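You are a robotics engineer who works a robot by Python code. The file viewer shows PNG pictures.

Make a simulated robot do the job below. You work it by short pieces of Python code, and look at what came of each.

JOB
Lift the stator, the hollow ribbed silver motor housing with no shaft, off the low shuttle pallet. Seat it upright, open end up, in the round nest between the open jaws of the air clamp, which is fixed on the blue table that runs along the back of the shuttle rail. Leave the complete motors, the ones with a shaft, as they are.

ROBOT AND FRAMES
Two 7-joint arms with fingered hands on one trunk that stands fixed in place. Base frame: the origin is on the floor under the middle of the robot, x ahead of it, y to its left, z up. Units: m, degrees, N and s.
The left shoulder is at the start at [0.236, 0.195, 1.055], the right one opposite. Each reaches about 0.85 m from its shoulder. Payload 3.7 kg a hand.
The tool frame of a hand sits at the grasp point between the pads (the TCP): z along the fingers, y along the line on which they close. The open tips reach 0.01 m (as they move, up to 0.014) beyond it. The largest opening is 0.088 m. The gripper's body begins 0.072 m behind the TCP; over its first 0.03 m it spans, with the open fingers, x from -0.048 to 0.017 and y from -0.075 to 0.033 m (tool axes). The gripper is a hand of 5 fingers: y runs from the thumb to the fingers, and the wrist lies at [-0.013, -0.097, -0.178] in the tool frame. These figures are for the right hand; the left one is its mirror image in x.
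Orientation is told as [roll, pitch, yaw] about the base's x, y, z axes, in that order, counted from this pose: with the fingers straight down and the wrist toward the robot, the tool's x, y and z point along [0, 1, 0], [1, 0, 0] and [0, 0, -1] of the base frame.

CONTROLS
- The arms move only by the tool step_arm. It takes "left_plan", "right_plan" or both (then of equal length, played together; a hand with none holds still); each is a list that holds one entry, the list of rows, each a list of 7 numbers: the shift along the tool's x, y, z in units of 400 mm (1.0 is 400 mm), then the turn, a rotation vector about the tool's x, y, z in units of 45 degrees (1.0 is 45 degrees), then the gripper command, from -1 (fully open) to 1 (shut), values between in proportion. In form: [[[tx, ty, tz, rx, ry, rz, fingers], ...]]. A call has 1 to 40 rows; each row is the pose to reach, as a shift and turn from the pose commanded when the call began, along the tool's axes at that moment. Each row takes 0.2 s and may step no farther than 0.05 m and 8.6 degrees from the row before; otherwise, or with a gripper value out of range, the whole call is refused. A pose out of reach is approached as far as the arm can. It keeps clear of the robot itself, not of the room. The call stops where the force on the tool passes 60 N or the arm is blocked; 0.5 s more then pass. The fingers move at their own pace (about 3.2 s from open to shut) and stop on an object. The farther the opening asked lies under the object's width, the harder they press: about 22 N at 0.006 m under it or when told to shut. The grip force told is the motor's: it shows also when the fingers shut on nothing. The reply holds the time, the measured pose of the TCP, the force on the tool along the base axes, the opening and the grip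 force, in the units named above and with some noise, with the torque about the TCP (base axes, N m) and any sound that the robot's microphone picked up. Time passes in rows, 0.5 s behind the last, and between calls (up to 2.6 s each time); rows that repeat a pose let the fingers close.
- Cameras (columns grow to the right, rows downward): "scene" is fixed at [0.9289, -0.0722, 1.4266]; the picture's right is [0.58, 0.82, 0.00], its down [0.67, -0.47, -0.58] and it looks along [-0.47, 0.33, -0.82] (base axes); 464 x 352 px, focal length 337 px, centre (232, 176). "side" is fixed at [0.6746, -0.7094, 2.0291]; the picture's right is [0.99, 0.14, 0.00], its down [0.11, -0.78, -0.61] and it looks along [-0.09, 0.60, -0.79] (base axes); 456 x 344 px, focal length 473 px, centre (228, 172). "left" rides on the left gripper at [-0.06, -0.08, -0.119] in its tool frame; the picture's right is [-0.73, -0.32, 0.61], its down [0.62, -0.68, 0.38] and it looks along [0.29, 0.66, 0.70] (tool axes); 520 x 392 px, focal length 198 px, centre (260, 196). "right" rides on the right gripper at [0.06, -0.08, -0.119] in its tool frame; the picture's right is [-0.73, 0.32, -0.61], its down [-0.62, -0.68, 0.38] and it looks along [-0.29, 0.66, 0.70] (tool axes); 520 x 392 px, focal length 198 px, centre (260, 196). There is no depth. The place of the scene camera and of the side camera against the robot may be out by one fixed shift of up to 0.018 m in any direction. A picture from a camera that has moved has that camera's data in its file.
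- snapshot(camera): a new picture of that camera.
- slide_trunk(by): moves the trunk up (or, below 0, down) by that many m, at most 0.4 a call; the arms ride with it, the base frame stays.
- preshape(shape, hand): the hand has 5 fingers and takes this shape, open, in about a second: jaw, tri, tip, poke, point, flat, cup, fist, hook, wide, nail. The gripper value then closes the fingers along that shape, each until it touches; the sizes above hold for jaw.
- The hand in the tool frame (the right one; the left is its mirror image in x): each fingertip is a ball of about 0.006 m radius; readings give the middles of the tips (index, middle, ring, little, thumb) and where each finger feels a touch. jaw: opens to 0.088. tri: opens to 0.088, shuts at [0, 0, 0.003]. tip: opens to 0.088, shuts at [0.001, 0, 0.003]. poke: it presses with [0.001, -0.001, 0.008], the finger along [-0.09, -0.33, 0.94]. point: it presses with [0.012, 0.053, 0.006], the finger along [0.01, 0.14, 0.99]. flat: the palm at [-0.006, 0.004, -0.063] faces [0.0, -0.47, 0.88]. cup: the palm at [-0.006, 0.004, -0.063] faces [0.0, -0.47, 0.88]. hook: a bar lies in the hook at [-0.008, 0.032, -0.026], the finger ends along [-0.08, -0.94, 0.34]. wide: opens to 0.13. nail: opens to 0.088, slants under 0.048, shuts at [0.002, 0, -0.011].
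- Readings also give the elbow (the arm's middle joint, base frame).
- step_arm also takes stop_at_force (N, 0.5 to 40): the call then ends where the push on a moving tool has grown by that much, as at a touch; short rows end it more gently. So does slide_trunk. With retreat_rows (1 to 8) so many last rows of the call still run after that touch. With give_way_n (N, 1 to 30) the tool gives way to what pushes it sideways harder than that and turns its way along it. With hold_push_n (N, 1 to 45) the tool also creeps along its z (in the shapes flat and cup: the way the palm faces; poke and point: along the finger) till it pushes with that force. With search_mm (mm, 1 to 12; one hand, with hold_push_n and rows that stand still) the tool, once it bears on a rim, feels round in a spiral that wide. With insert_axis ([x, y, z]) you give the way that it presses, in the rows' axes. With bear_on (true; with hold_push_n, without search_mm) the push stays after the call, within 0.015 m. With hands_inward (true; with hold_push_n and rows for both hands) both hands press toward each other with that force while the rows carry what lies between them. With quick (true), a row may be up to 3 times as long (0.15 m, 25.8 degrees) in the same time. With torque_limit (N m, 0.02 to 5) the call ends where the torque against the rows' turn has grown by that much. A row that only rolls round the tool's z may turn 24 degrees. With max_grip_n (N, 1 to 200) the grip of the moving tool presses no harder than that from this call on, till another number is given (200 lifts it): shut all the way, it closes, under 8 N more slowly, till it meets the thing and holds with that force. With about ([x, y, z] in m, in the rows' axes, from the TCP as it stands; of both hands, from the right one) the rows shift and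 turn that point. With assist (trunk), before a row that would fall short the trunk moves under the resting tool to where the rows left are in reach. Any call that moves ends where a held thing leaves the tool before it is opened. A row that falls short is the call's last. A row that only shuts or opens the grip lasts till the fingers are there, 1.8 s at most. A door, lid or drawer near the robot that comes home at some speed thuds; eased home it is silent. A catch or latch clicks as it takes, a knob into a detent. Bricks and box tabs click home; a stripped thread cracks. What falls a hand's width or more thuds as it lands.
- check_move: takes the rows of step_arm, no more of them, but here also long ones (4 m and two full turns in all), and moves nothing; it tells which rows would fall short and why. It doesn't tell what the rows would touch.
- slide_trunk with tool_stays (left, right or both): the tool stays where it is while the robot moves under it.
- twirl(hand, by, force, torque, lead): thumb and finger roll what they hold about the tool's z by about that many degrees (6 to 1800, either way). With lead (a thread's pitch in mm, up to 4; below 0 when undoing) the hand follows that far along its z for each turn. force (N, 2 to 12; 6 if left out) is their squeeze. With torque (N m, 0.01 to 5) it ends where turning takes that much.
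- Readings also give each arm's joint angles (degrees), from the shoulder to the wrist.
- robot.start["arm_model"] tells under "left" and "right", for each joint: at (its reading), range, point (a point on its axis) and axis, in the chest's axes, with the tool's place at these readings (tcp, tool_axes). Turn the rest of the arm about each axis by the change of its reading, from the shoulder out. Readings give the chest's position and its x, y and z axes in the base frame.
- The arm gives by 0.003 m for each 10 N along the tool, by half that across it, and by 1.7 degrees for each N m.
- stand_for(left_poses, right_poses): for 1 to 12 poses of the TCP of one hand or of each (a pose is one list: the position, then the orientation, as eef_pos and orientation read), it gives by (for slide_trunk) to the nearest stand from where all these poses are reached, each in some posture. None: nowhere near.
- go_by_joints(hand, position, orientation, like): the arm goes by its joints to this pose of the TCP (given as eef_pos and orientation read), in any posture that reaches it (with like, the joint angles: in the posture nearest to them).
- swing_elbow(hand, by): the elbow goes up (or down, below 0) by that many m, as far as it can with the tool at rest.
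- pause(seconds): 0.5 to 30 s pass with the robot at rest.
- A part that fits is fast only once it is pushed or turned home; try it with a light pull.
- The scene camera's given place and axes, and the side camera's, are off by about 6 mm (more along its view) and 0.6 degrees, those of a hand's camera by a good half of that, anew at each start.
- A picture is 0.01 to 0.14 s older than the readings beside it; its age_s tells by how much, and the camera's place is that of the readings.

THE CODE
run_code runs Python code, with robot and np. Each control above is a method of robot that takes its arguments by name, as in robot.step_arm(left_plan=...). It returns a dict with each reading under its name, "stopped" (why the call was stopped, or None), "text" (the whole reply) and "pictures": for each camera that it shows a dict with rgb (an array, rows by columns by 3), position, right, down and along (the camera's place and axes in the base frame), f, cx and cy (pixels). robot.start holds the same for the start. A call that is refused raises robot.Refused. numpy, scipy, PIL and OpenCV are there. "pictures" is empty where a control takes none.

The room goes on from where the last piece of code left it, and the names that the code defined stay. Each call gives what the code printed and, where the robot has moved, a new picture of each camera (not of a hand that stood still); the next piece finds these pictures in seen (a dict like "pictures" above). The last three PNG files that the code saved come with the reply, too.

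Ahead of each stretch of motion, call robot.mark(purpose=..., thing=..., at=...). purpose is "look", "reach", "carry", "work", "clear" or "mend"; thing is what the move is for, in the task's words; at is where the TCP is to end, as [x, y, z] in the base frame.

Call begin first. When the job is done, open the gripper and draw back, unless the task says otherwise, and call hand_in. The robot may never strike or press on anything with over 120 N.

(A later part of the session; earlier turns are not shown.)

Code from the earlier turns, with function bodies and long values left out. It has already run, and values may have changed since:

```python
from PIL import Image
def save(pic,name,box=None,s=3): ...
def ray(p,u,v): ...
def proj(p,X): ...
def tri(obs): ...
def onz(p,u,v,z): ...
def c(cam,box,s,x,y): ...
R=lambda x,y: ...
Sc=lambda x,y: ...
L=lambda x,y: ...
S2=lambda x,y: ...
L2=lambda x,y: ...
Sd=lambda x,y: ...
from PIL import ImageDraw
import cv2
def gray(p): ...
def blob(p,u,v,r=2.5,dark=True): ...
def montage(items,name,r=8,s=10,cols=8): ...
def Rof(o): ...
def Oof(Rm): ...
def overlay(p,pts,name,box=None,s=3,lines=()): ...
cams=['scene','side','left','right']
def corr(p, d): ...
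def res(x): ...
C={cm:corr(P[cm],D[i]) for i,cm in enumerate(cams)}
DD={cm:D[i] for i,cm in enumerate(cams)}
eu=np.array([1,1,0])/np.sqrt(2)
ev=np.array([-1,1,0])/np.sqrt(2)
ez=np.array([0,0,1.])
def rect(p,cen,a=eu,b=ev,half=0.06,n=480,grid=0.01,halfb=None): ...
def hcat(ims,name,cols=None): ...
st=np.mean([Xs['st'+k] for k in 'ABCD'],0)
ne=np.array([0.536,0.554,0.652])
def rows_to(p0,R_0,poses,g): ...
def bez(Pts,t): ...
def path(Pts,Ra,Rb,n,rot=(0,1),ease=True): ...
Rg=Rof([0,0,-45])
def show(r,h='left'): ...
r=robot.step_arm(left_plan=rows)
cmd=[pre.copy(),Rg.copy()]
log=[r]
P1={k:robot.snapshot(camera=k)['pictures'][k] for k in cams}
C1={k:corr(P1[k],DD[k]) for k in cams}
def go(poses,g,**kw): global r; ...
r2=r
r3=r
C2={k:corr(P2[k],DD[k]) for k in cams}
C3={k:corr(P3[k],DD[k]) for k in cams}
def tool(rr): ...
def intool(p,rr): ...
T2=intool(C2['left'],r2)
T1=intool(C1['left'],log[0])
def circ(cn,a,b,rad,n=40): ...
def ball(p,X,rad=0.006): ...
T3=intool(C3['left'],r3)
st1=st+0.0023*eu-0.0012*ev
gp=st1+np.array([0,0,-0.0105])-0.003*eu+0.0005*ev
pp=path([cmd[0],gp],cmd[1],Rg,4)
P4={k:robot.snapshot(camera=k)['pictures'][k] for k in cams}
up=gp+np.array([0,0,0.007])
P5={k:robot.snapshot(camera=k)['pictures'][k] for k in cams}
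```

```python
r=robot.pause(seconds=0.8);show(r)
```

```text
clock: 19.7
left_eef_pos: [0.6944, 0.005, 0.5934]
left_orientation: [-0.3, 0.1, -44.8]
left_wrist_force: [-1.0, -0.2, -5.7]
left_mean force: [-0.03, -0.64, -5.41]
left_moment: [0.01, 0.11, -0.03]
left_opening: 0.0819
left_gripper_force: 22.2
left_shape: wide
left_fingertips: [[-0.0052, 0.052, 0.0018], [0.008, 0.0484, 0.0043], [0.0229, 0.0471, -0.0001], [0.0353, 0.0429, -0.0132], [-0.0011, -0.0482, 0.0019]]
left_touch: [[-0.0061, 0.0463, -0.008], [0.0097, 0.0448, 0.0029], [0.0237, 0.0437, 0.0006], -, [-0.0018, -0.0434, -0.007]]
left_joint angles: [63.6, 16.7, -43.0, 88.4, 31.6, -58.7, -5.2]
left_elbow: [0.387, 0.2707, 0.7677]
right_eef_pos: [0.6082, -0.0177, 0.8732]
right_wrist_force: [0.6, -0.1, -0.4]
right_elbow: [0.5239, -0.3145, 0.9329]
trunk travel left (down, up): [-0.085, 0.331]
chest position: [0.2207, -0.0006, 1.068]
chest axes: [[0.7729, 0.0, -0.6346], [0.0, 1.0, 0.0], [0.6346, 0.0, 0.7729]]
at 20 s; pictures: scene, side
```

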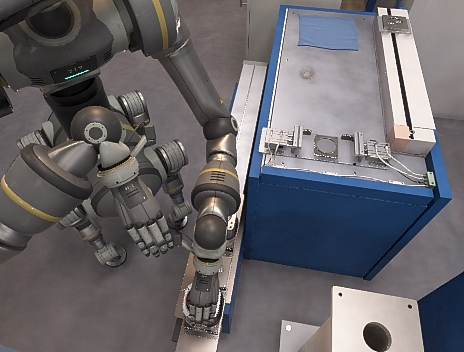

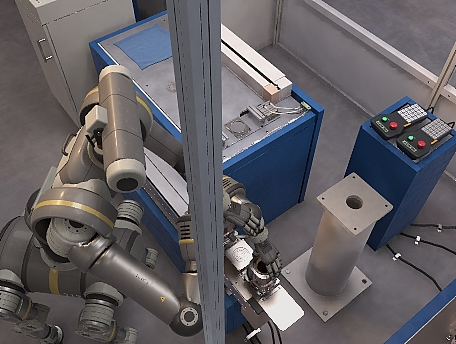

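```python
up=gp+np.array([0,0,0.0115])
robot.mark(purpose='carry',thing='stator',at=[float(a) for a in up])
go(path([cmd[0],up],Rg,Rg,4,ease=False),1)
r6=r;P6={k:robot.snapshot(camera=k)['pictures'][k] for k in cams}
hcat([overlay(p['left'],[],None,box=(190,140,420,360),s=3) for p in(P5,P6)],'a.png')
hcat([rect(corr(p['left'],DD['left']),st,n=650,half=0.065) for p in(P5,P6)],'b.png')
```

```text
clock: 20.7
left_eef_pos: [0.6935, 0.0033, 0.5967]
left_orientation: [-0.2, 0.0, -44.8]
left_wrist_force: [1.8, -0.7, -6.5]
left_moment: [0.05, 0.13, 0.03]
left_opening: 0.0819
left_gripper_force: 22.1
left_shape: wide
left_fingertips: [[-0.0041, 0.0506, 0.0016], [0.009, 0.047, 0.0036], [0.0233, 0.047, 0.0002], [0.0353, 0.0429, -0.0132], [0.0005, -0.0494, 0.0007]]
left_touch: [[-0.0042, 0.0452, -0.0043], [0.0086, 0.0445, 0.0035], [0.0238, 0.0427, 0.0008], -, [-0.0001, -0.0435, -0.0034]]
left_joint angles: [63.8, 16.6, -42.9, 88.9, 31.4, -59.5, -4.8]
left_elbow: [0.3915, 0.2725, 0.7688]
right_eef_pos: [0.6084, -0.0178, 0.8731]
right_wrist_force: [-0.7, -0.2, 0.0]
right_elbow: [0.5239, -0.3145, 0.9329]
left joints allow a turn about the tool's z of: [110.0, -170.0]
trunk travel left (down, up): [-0.085, 0.331]
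chest position: [0.2209, -0.0006, 1.068]
chest axes: [[0.7728, 0.0, -0.6347], [0.0, 1.0, 0.0], [0.6347, 0.0, 0.7728]]
at 21 s; pictures: scene, left, side, a.png, b.png
```

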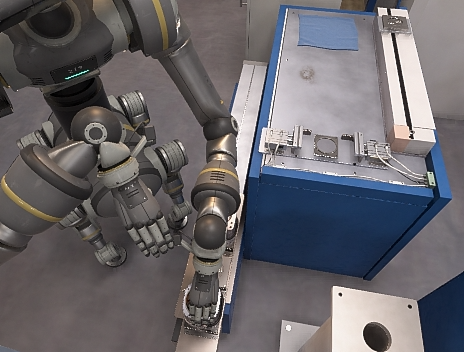

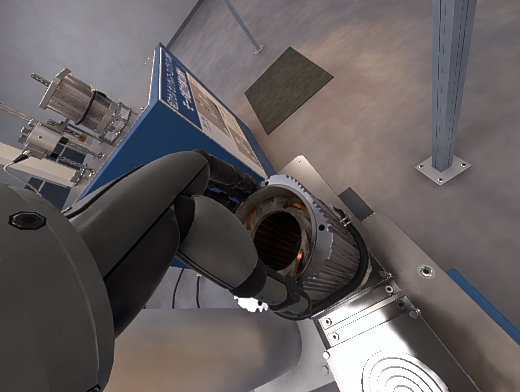

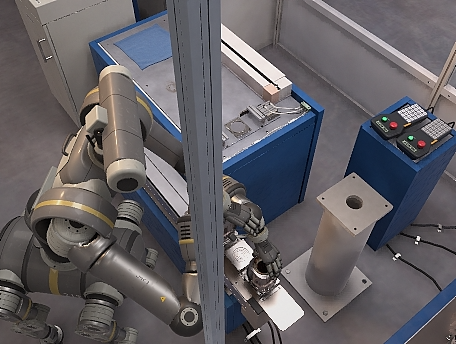

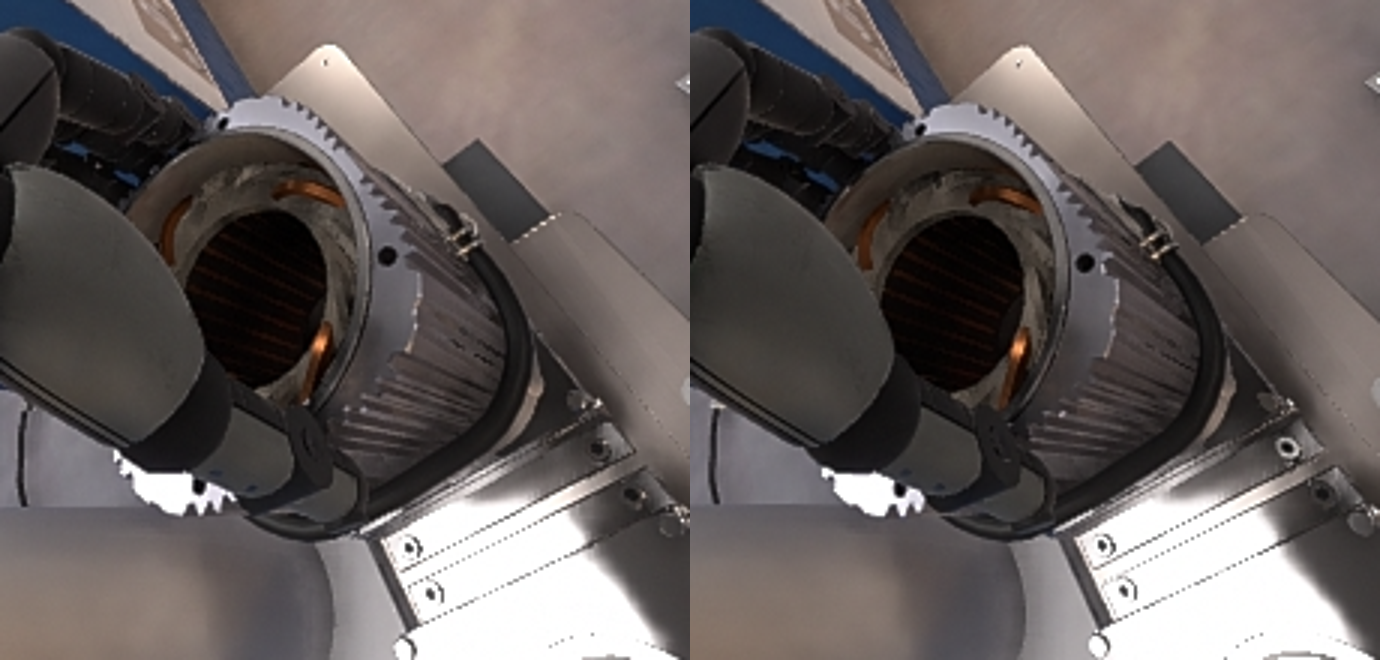

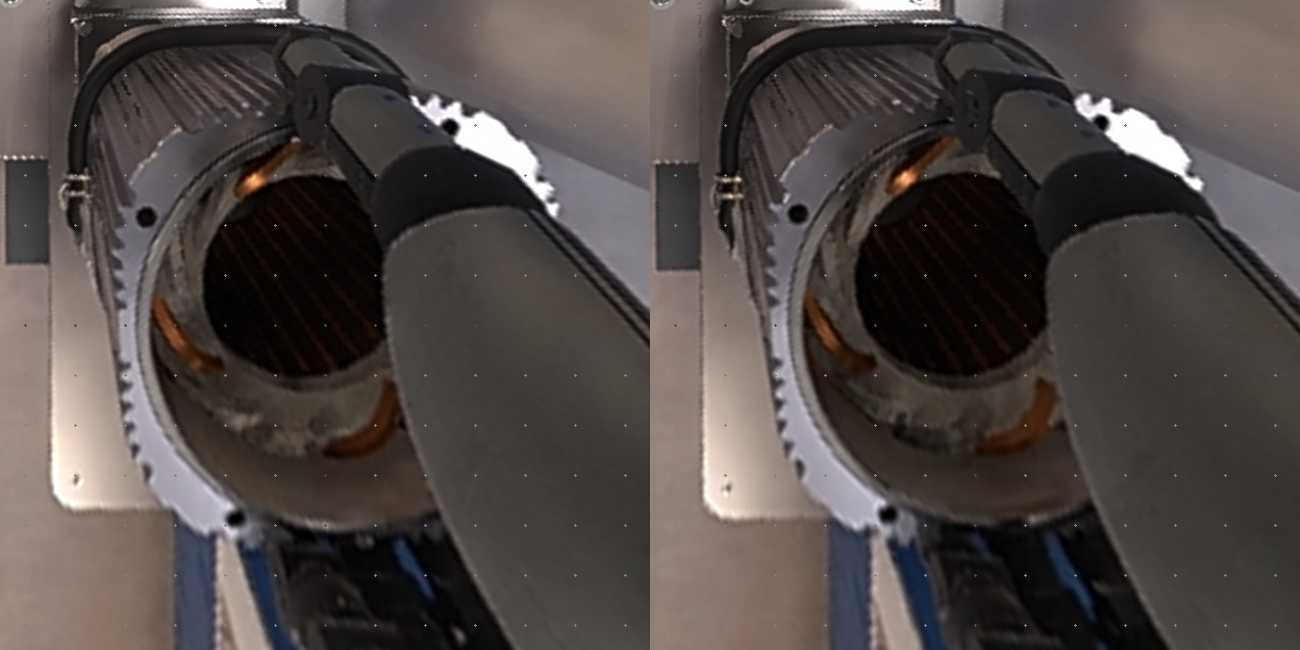

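```python
robot.mark(purpose='mend',thing='stator',at=[float(a) for a in gp])
z=lambda d:(gp+np.array([0,0,d]),Rg)
go([z(0.009),z(0.0075),z(0.007),z(0.0065),z(0.003),z(-0.001),z(-0.004),z(-0.006)],[-0.36]*4+[1]*4)
r7=r;P7={k:robot.snapshot(camera=k)['pictures'][k] for k in cams}
hcat([overlay(p['left'],[],None,box=(190,140,420,360),s=3) for p in(P4,P7)],'a.png')
```

```text
clock: 22.8
left_eef_pos: [0.6944, 0.0032, 0.5911]
left_orientation: [-0.1, -1.0, -44.9]
left_wrist_force: [-0.3, 1.5, 15.5]
left_moment: [-0.14, -0.05, 0.0]
left_opening: 0.0873
left_gripper_force: 10.9
left_shape: wide
left_fingertips: [[-0.0053, 0.0525, 0.0009], [0.0092, 0.047, 0.0028], [0.0228, 0.0473, 0.0003], [0.0356, 0.0433, -0.0136], [-0.0001, -0.0515, 0.0013]]
left_touch: [[-0.0059, 0.0446, -0.0096], [0.009, 0.0433, 0.0031], [0.0228, 0.0414, -0.0016], -, [-0.0016, -0.0436, -0.0108]]
left_joint angles: [63.3, 16.4, -42.9, 87.4, 31.6, -57.0, -5.8]
left_elbow: [0.387, 0.2719, 0.7685]
right_eef_pos: [0.6069, -0.0164, 0.8723]
right_wrist_force: [0.3, 1.2, -0.1]
right_elbow: [0.5239, -0.3145, 0.9329]
left joints allow a turn about the tool's z of: [100.0, -160.0]
trunk travel left (down, up): [-0.085, 0.331]
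chest position: [0.2192, -0.0003, 1.0687]
chest axes: [[0.7745, 0.0, -0.6326], [0.0, 1.0, 0.0], [0.6326, 0.0, 0.7745]]
at 23 s; pictures: scene, left, side, a.png
```

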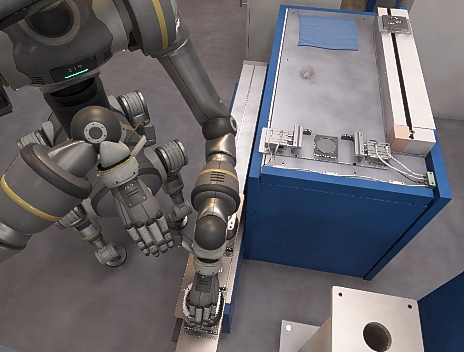

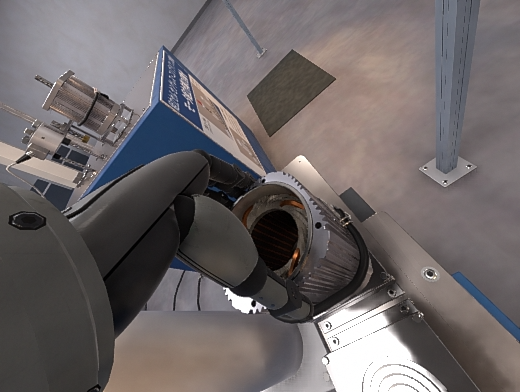

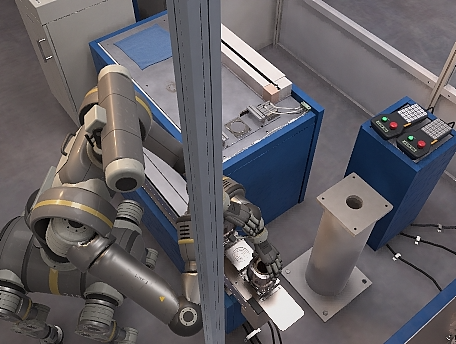

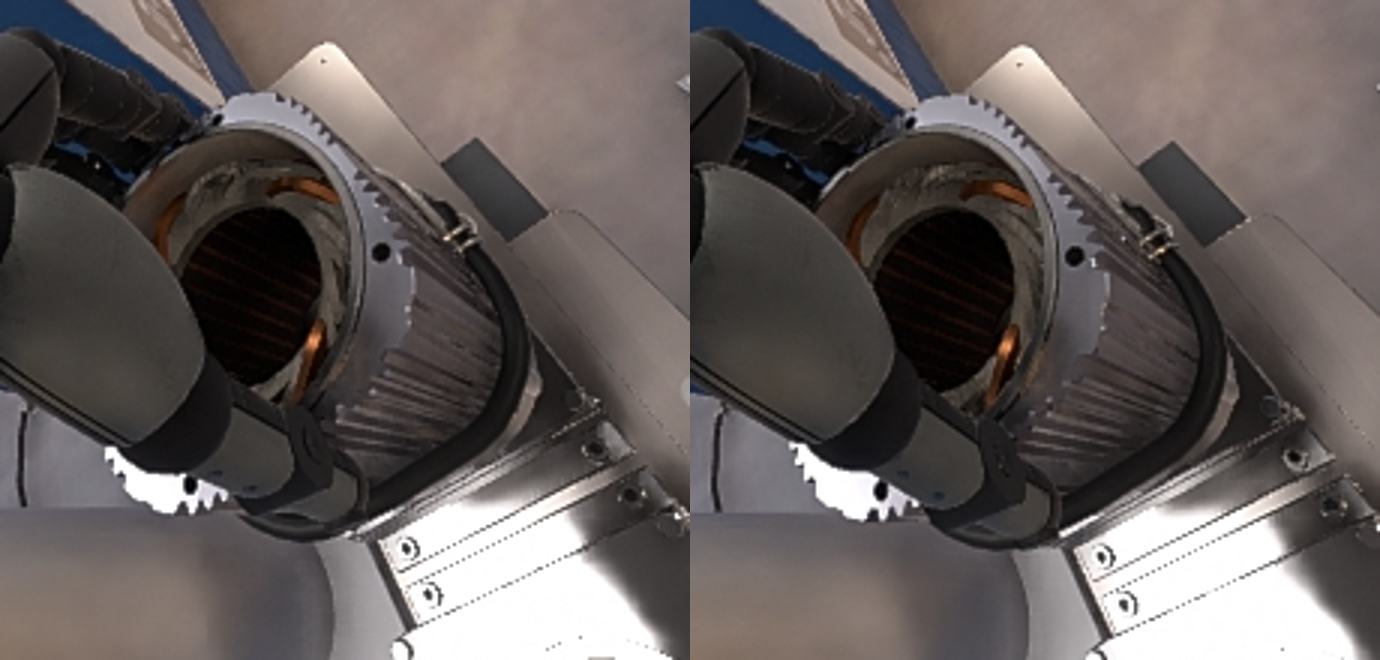

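```python
go([z(-0.006)]*2,1)
robot.mark(purpose='carry',thing='stator',at=[float(a) for a in z(0.009)[0]])
go([z(d) for d in(-0.004,-0.001,0.002,0.005,0.007,0.009)],1)
r8=r;P8={k:robot.snapshot(camera=k)['pictures'][k] for k in cams}
hcat([overlay(p['left'],[],None,box=(190,140,420,360),s=3) for p in(P7,P8)],'a.png')
```

```text
clock: 23.3
left_eef_pos: [0.6948, 0.0028, 0.5916]
left_orientation: [-0.1, -1.0, -44.9]
left_wrist_force: [0.2, 0.9, 16.1]
left_mean force: [0.38, 0.44, 15.17]
left_moment: [-0.21, -0.12, -0.01]
left_opening: 0.0815
left_gripper_force: 10.6
left_shape: wide
left_fingertips: [[-0.0054, 0.0519, 0.0014], [0.0092, 0.047, 0.0028], [0.0234, 0.0464, -0.0007], [0.0356, 0.0433, -0.0136], [-0.0001, -0.0515, 0.0013]]
left_touch: [[-0.0062, 0.0431, -0.0092], [0.0088, 0.042, 0.003], [0.0237, 0.0419, -0.0009], -, [-0.0016, -0.0452, -0.0109]]
left_joint angles: [63.3, 16.5, -42.8, 87.5, 31.6, -56.9, -5.8]
left_elbow: [0.387, 0.2718, 0.7698]
right_eef_pos: [0.607, -0.0165, 0.8726]
right_wrist_force: [-1.1, -0.7, 0.2]
right_elbow: [0.5239, -0.3145, 0.9329]
left joints allow a turn about the tool's z of: [100.0, -160.0]
trunk travel left (down, up): [-0.085, 0.331]
chest position: [0.2194, -0.0003, 1.0685]
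chest axes: [[0.7742, 0.0, -0.633], [0.0, 1.0, 0.0], [0.633, 0.0, 0.7742]]
clock: 25.0
left_eef_pos: [0.6938, 0.0042, 0.5979]
left_orientation: [-0.1, -0.2, -44.8]
left_wrist_force: [2.2, -1.1, -2.2]
left_moment: [0.01, 0.01, 0.0]
left_opening: 0.0874
left_gripper_force: 10.0
left_shape: wide
left_fingertips: [[-0.0051, 0.0508, 0.0016], [0.009, 0.0488, 0.0033], [0.0229, 0.0464, 0.0004], [0.0356, 0.0433, -0.0136], [0.0002, -0.0498, 0.0011]]
left_touch: [[-0.0048, 0.0437, -0.0038], [0.0093, 0.0438, 0.0033], [0.0234, 0.0439, 0.0008], -, [-0.0014, -0.0445, -0.0043]]
left_joint angles: [63.7, 16.6, -42.8, 88.8, 31.4, -59.2, -5.0]
left_elbow: [0.3914, 0.2699, 0.7682]
right_eef_pos: [0.6093, -0.0182, 0.8738]
right_wrist_force: [-0.9, 1.0, -0.1]
right_elbow: [0.5239, -0.3145, 0.9329]
left joints allow a turn about the tool's z of: [110.0, -170.0]
trunk travel left (down, up): [-0.085, 0.331]
chest position: [0.2205, 0.0004, 1.0683]
chest axes: [[0.773, 0.0, -0.6345], [0.0, 1.0, 0.0001], [0.6345, 0.0, 0.773]]
at 25 s; pictures: scene, left, side, a.png
```

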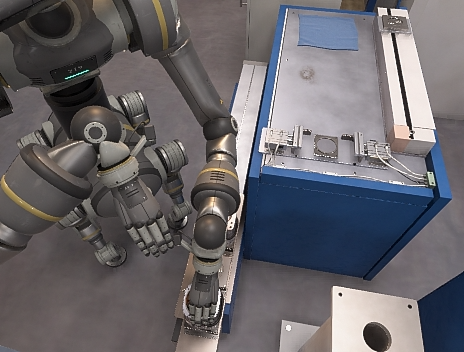

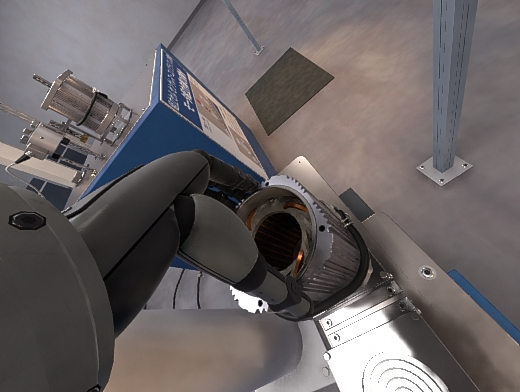

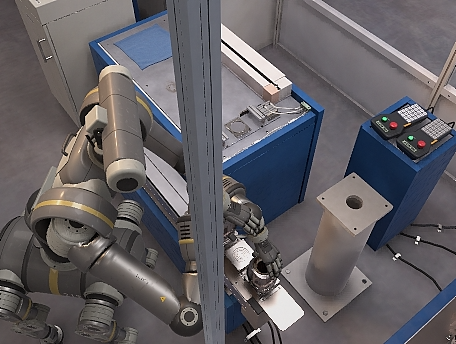

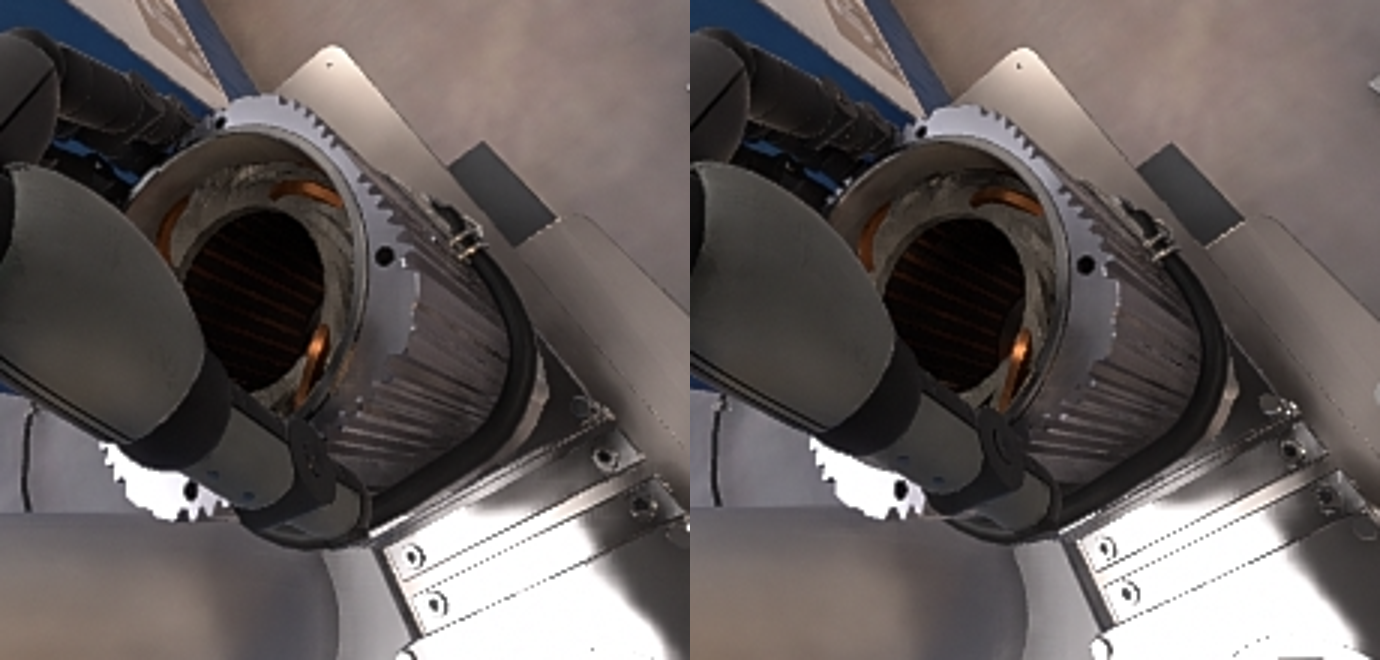

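```python
ims=[]
for Cx,cm,c0 in((C1,'left',st+0.0008*eu+0.0003*ev),(C,'right',st),(C,'left',st)):
    for dz in(0.007,0.014,0.02):
        im=rect(Cx[cm],c0-dz*ez,n=400,half=0.05);d=ImageDraw.Draw(im)
        for rad in(0.0225,0.0375): d.ellipse([200-rad*4000,200-rad*4000,200+rad*4000,200+rad*4000],outline=(0,255,255))
        ims.append(im)
hcat(ims,'a.png',3)
save(P1['left'],'b.png',box=(235,180,355,310),s=9)
```

```text
at 25 s; pictures: a.png, b.png
```

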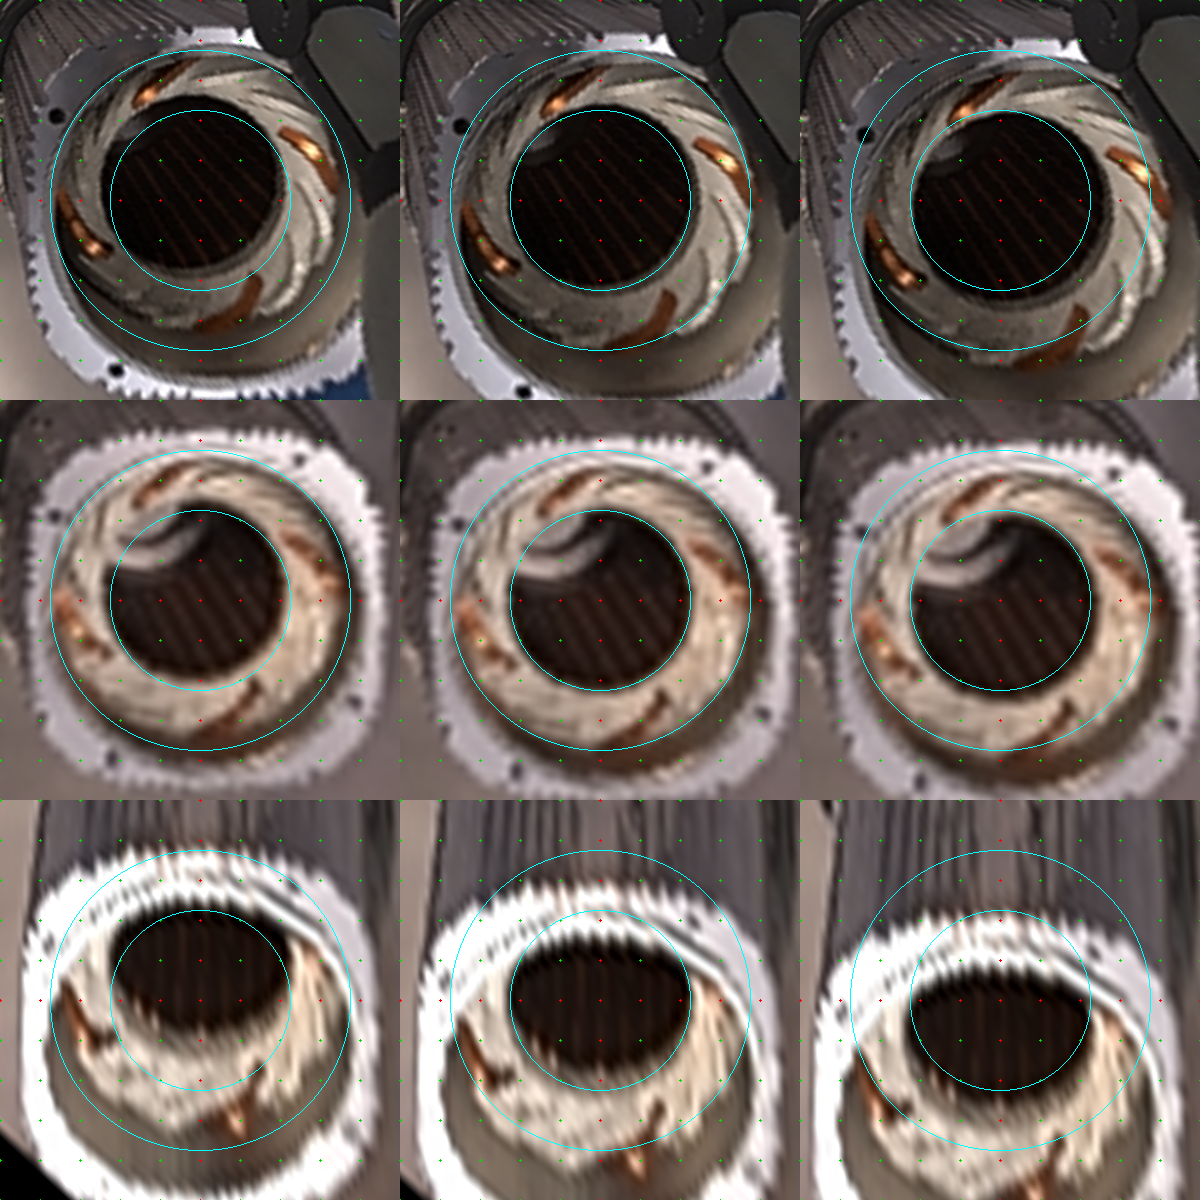

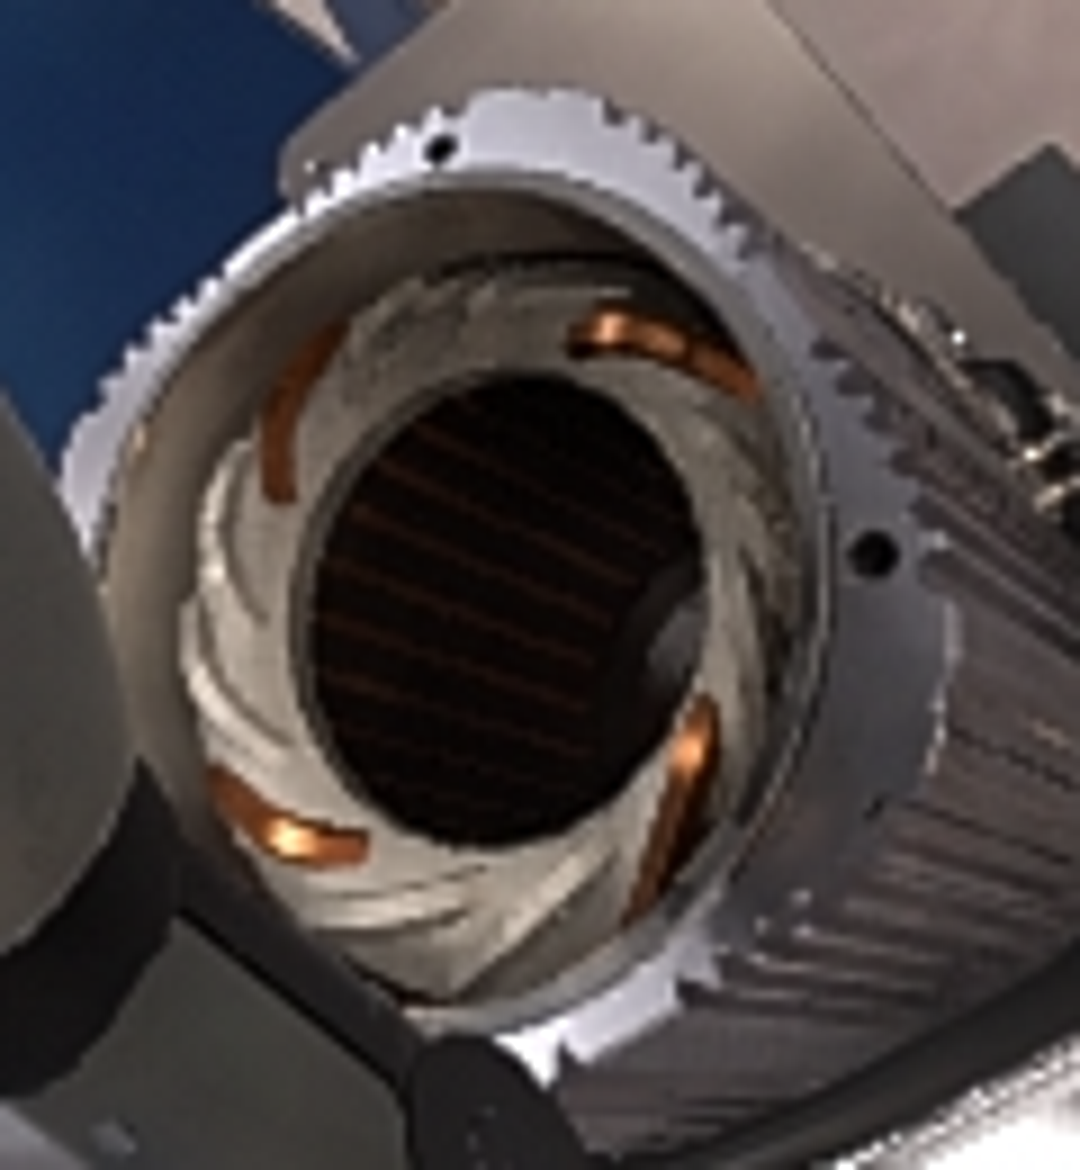

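```python
def sq(th,a=0.0435,n=2.9): return a/(np.abs(np.cos(th))**n+np.abs(np.sin(th))**n)**(1/n)
def unwrap(p,cen,yaw=0,off=0.003,th0=-180,th1=180,d0=-0.01,d1=0.13,s=3000):
    th=np.radians(np.arange(th0,th1,0.25));dd=np.arange(d0,d1,1/s)
    rr=sq(th)+off;a=th+np.radians(yaw)
    X=np.asarray(cen)+(rr*np.cos(a))[None,:,None]*eu+(rr*np.sin(a))[None,:,None]*ev-dd[:,None,None]*ez
    uv=(proj(p,X)-.5).astype(np.float32)
    im=Image.fromarray(cv2.remap((255*(np.asarray(p['rgb'])/255.)**0.7).astype(np.uint8),uv[...,0],uv[...,1],cv2.INTER_CUBIC));d=ImageDraw.Draw(im)
    for t in range(th0,th1,15):
        for k in range(0,13):
            x=(t-th0)*4;y=(k*0.01-d0)*s;d.ellipse([x-1,y-1,x+1,y+1],fill=(255,0,0) if t%90==0 or k%5==0 else (0,255,0))
    return im
hcat([unwrap(C3['side'],st1,3,th0=-210,th1=-30),unwrap(C['scene'],st,0,th0=-150,th1=30),unwrap(C['left'],st,0,th0=0,th1=180),unwrap(C['right'],st,0,th0=30,th1=210),unwrap(C1['left'],st,0,th0=45,th1=225),unwrap(C['side'],st,0,th0=-210,th1=-30)],'a.png',2)
save(P1['left'],'b.png',box=(30,60,170,170),s=8)
```

```text
at 25 s; pictures: a.png, b.png
```

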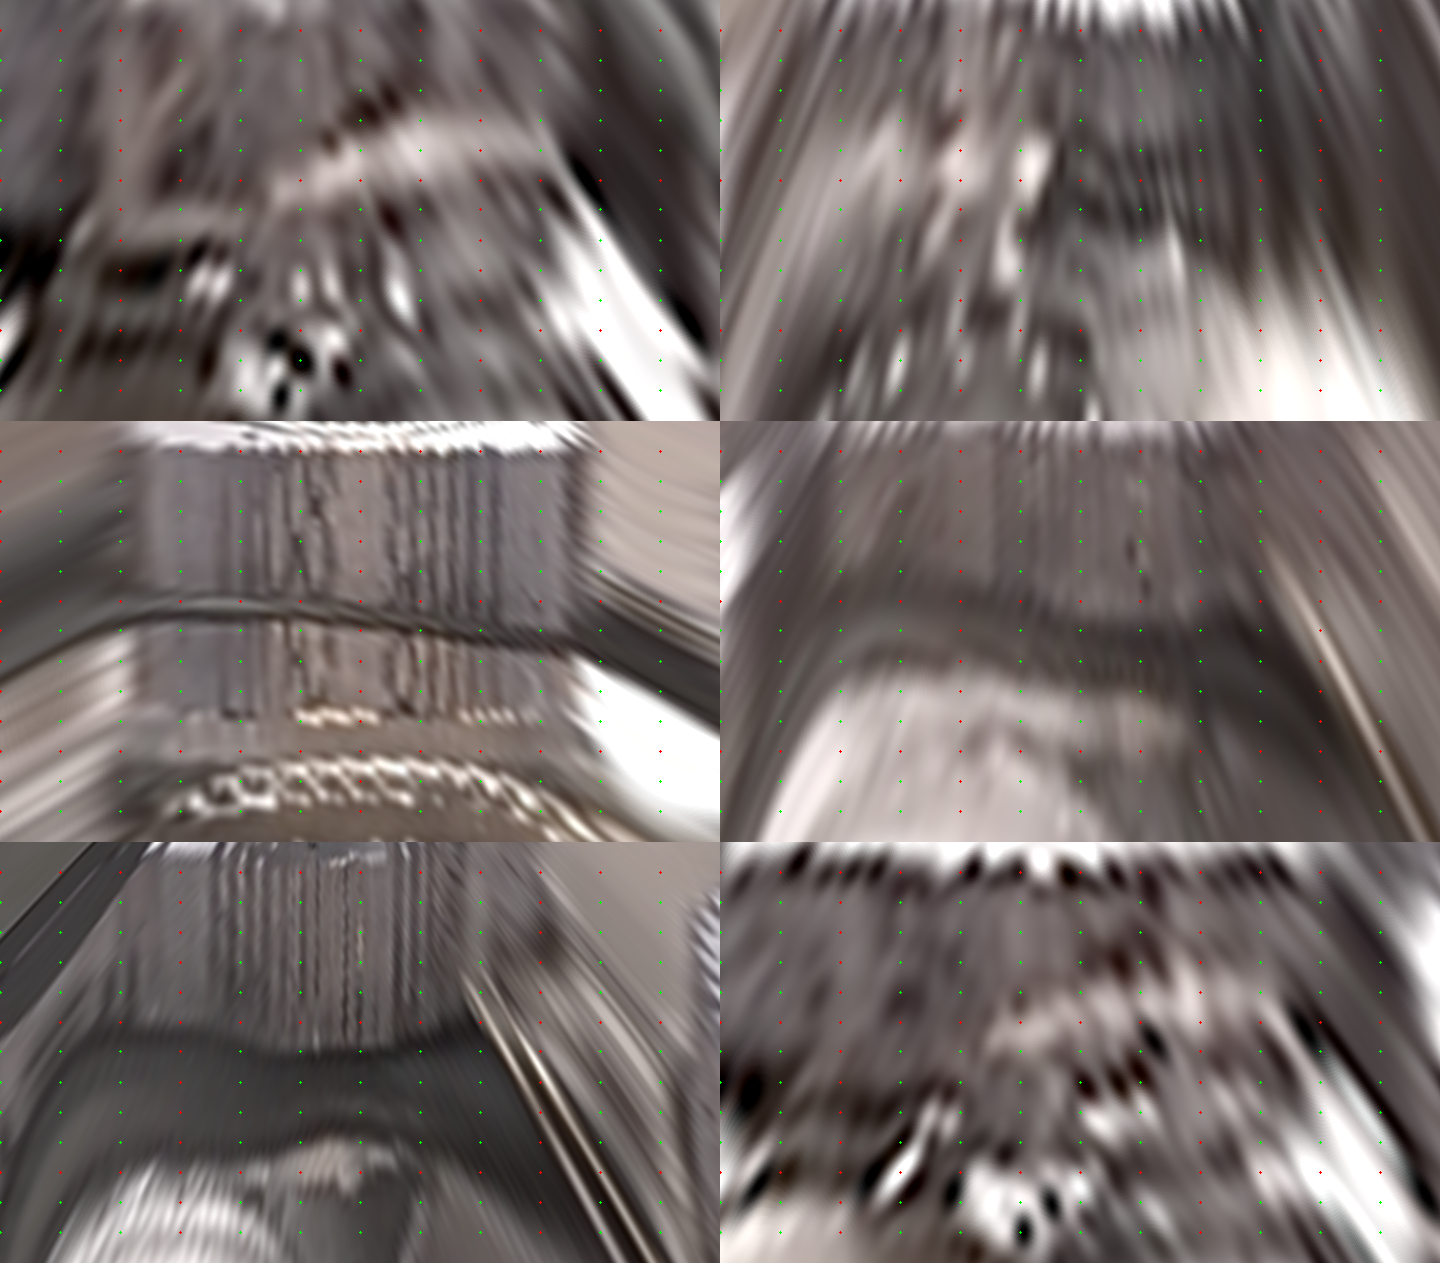

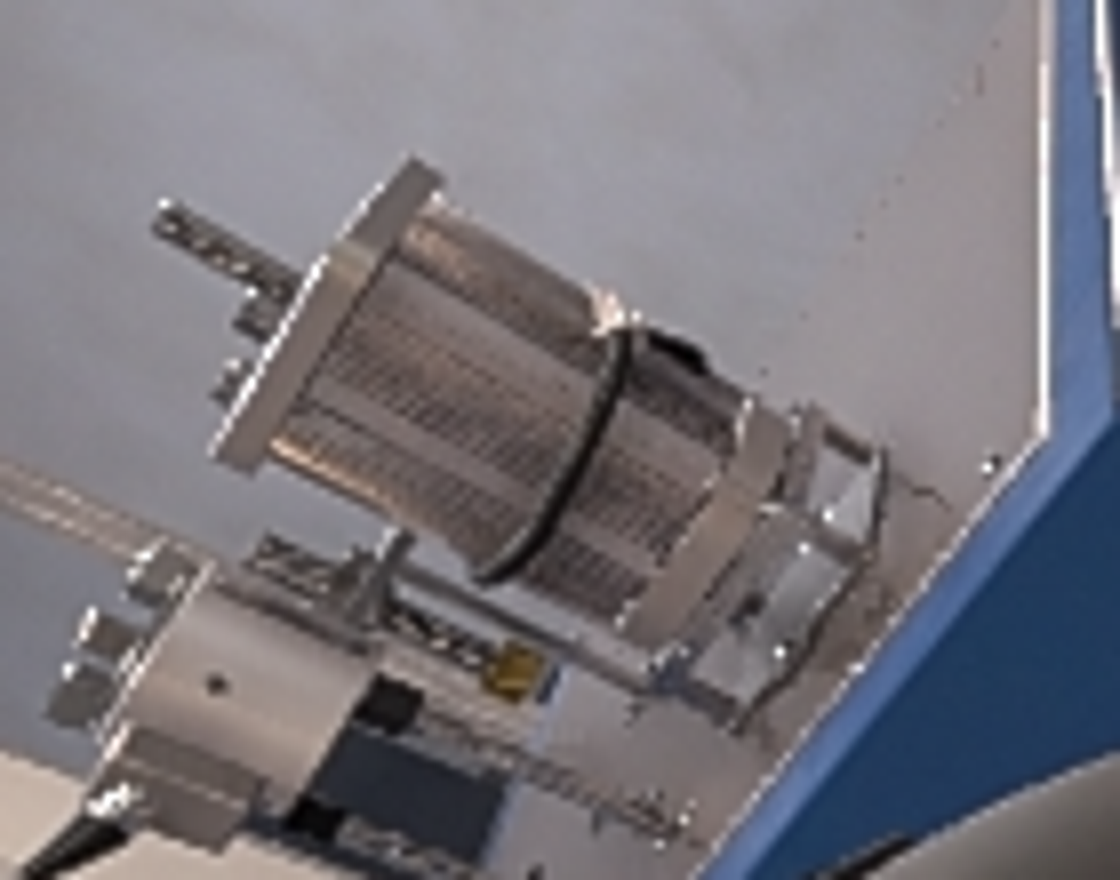

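```python
def Rp(yaw,th): return Rof([0,th,yaw])
Rw=Rp(-42,28);print(Rw.T)
ax=st+0.0022*eu-0.0006*ev;ax[2]=0.6013
yh=np.array([np.cos(np.radians(-42)),np.sin(np.radians(-42)),0]);xh=np.cross(ez,yh)
gw=ax+0.0353*yh-0.001*xh-0.0295*ez
print(gw,'wrist',gw+Rw@np.array([.013,-.097,-.178]))
nw=ne+(gw-ax)+0.103*ez
print(robot.check_move(left_plan=rows_to(cmd[0],cmd[1],[(gp+0.03*ez,Rg),(gw+0.03*ez,Rw),(gw,Rw),(gw+0.03*ez,Rw)]+path([gw+0.03*ez,[.74,.15,.68],[.68,.4,.82],nw+0.05*ez],Rw,Rp(-45,28),12)+[(nw,Rp(-45,28))],0))['text'])
robot.mark(purpose='mend',thing='stator',at=[float(a) for a in gw])
top=gp+0.033*ez+0.004*yh
go([(cmd[0],Rg)]+path([cmd[0],cmd[0]+0.015*ez,top],Rg,Rg,3),-0.5)
r=robot.preshape(shape='tri',hand='left');show(r)
```

```text
[[ 0.6691  0.7431  0.    ]
 [ 0.6562 -0.5908 -0.4695]
 [-0.3489  0.3141 -0.8829]]
[ 0.7197 -0.019   0.5718] wrist [ 0.7269 -0.0079  0.7745]
every row is in reach
left fingertips at the last pose, as now bent (base frame): [[0.589, 0.496, 0.698], [0.597, 0.508, 0.698], [0.607, 0.517, 0.702], [0.618, 0.524, 0.716], [0.53, 0.562, 0.746]]
clock: 27.6
left_eef_pos: [0.6966, 0.0002, 0.6227]
left_orientation: [-0.1, -0.2, -44.8]
left_wrist_force: [0.2, -0.2, 0.8]
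left_moment: [0.03, -0.02, 0.01]
left_opening: 0.0961
left_gripper_force: 0.0
left_shape: wide
left_fingertips: [[-0.0046, 0.0537, -0.0001], [0.0084, 0.055, 0.0014], [0.0228, 0.0554, -0.0028], [0.0358, 0.0525, -0.0202], [0.0002, -0.0551, -0.0011]]
left_joint angles: [65.0, 16.7, -42.3, 91.7, 31.7, -62.8, -3.6]
left_elbow: [0.3917, 0.2711, 0.7741]
right_eef_pos: [0.6087, -0.0166, 0.873]
right_wrist_force: [0.4, -0.4, -1.3]
right_elbow: [0.5239, -0.3145, 0.9329]
left joints allow a turn about the tool's z of: [120.0, -160.0]
trunk travel left (down, up): [-0.085, 0.331]
chest position: [0.2203, 0.0005, 1.0684]
chest axes: [[0.7732, 0.0, -0.6341], [0.0, 1.0, 0.0], [0.6341, 0.0, 0.7732]]
clock: 28.5
left_eef_pos: [0.6965, 0.0001, 0.6224]
left_orientation: [-0.1, -0.2, -44.8]
left_wrist_force: [0.4, -0.1, -0.6]
left_moment: [0.01, -0.02, -0.02]
left_opening: 0.0829
left_gripper_force: 0.0
left_shape: tri
left_fingertips: [[-0.0068, 0.0498, 0.0018], [0.0064, 0.0504, 0.0031], [0.0207, -0.0061, -0.043], [0.031, -0.0072, -0.0466], [0.0005, -0.049, 0.0014]]
left_joint angles: [65.0, 16.7, -42.3, 91.7, 31.7, -62.8, -3.6]
left_elbow: [0.3937, 0.2704, 0.7691]
right_eef_pos: [0.6087, -0.0166, 0.873]
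right_wrist_force: [0.1, -0.5, 0.7]
right_elbow: [0.5239, -0.3145, 0.9329]
trunk travel left (down, up): [-0.085, 0.331]
chest position: [0.2202, 0.0005, 1.0684]
chest axes: [[0.7732, 0.0, -0.6341], [0.0, 1.0, 0.0], [0.6341, 0.0, 0.7732]]
at 29 s; pictures: scene, left, side
```

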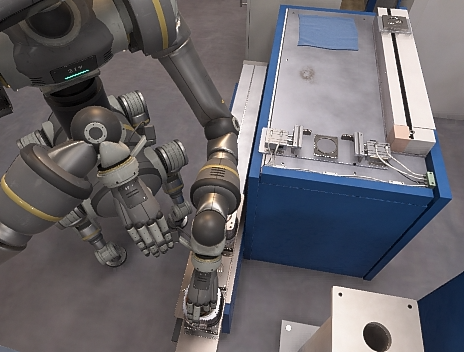

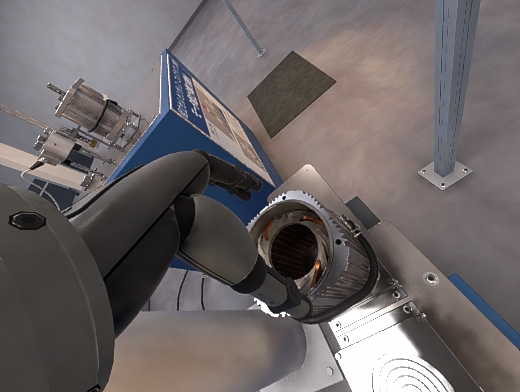

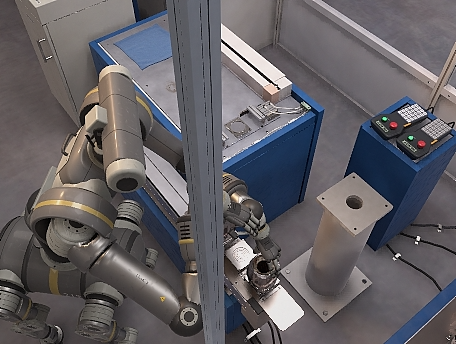

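```python
gw=ax+0.0355*yh-0.0295*ez
hov=gw+0.031*ez
robot.mark(purpose='reach',thing='stator',at=[float(a) for a in gw])
go(path([cmd[0],hov+0.022*ez,hov],Rg,Rw,8),0.045)
r9=r;P9={k:robot.snapshot(camera=k)['pictures'][k] for k in cams}
C9={k:corr(P9[k],DD[k]) for k in cams}
t,Rm=tool(r);tp=t+np.array(r['left_fingertips'])@Rm.T
print((tp-ax)@np.stack([xh,yh,ez],1))
overlay(C9['left'],[],'a.png',box=(170,130,420,392),s=4,lines=[circ(ax,eu,ev,.0378),circ(ax-.019*ez,eu,ev,.023)])
hcat([overlay(C9['side'],[],None,box=(215,190,315,315),s=7),overlay(C9['scene'],[],None,box=(120,210,270,350),s=6)],'b.png')
```

```text
clock: 30.5
left_eef_pos: [0.7212, -0.0175, 0.603]
left_orientation: [0.0, 27.9, -41.9]
left_wrist_force: [0.3, 0.2, -0.2]
left_moment: [-0.02, -0.01, 0.01]
left_opening: 0.0424
left_gripper_force: 0.1
left_shape: tri
left_fingertips: [[-0.0072, 0.0267, 0.003], [0.0072, 0.0265, 0.0034], [0.0215, -0.0053, -0.0465], [0.0291, -0.0074, -0.0519], [-0.0003, -0.0279, 0.0023]]
left_joint angles: [82.8, 0.5, -47.9, 58.7, 31.4, -81.5, -3.0]
left_elbow: [0.4784, 0.1768, 0.8273]
right_eef_pos: [0.6087, -0.0167, 0.8729]
right_wrist_force: [0.7, 0.4, 0.4]
right_elbow: [0.5239, -0.3145, 0.9329]
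left joints allow a turn about the tool's z of: [40.0, -80.0]
trunk travel left (down, up): [-0.085, 0.331]
chest position: [0.2203, 0.0005, 1.0683]
chest axes: [[0.7732, 0.0, -0.6342], [0.0, 1.0, 0.0], [0.6342, 0.0, 0.7732]]
[[-0.0061  0.0576 -0.0134]
 [ 0.0083  0.0572 -0.0137]
 [ 0.0226  0.0524  0.0453]
 [ 0.0302  0.0531  0.051 ]
 [ 0.0007  0.0097  0.0127]]
at 31 s; pictures: scene, left, side, a.png, b.png
```

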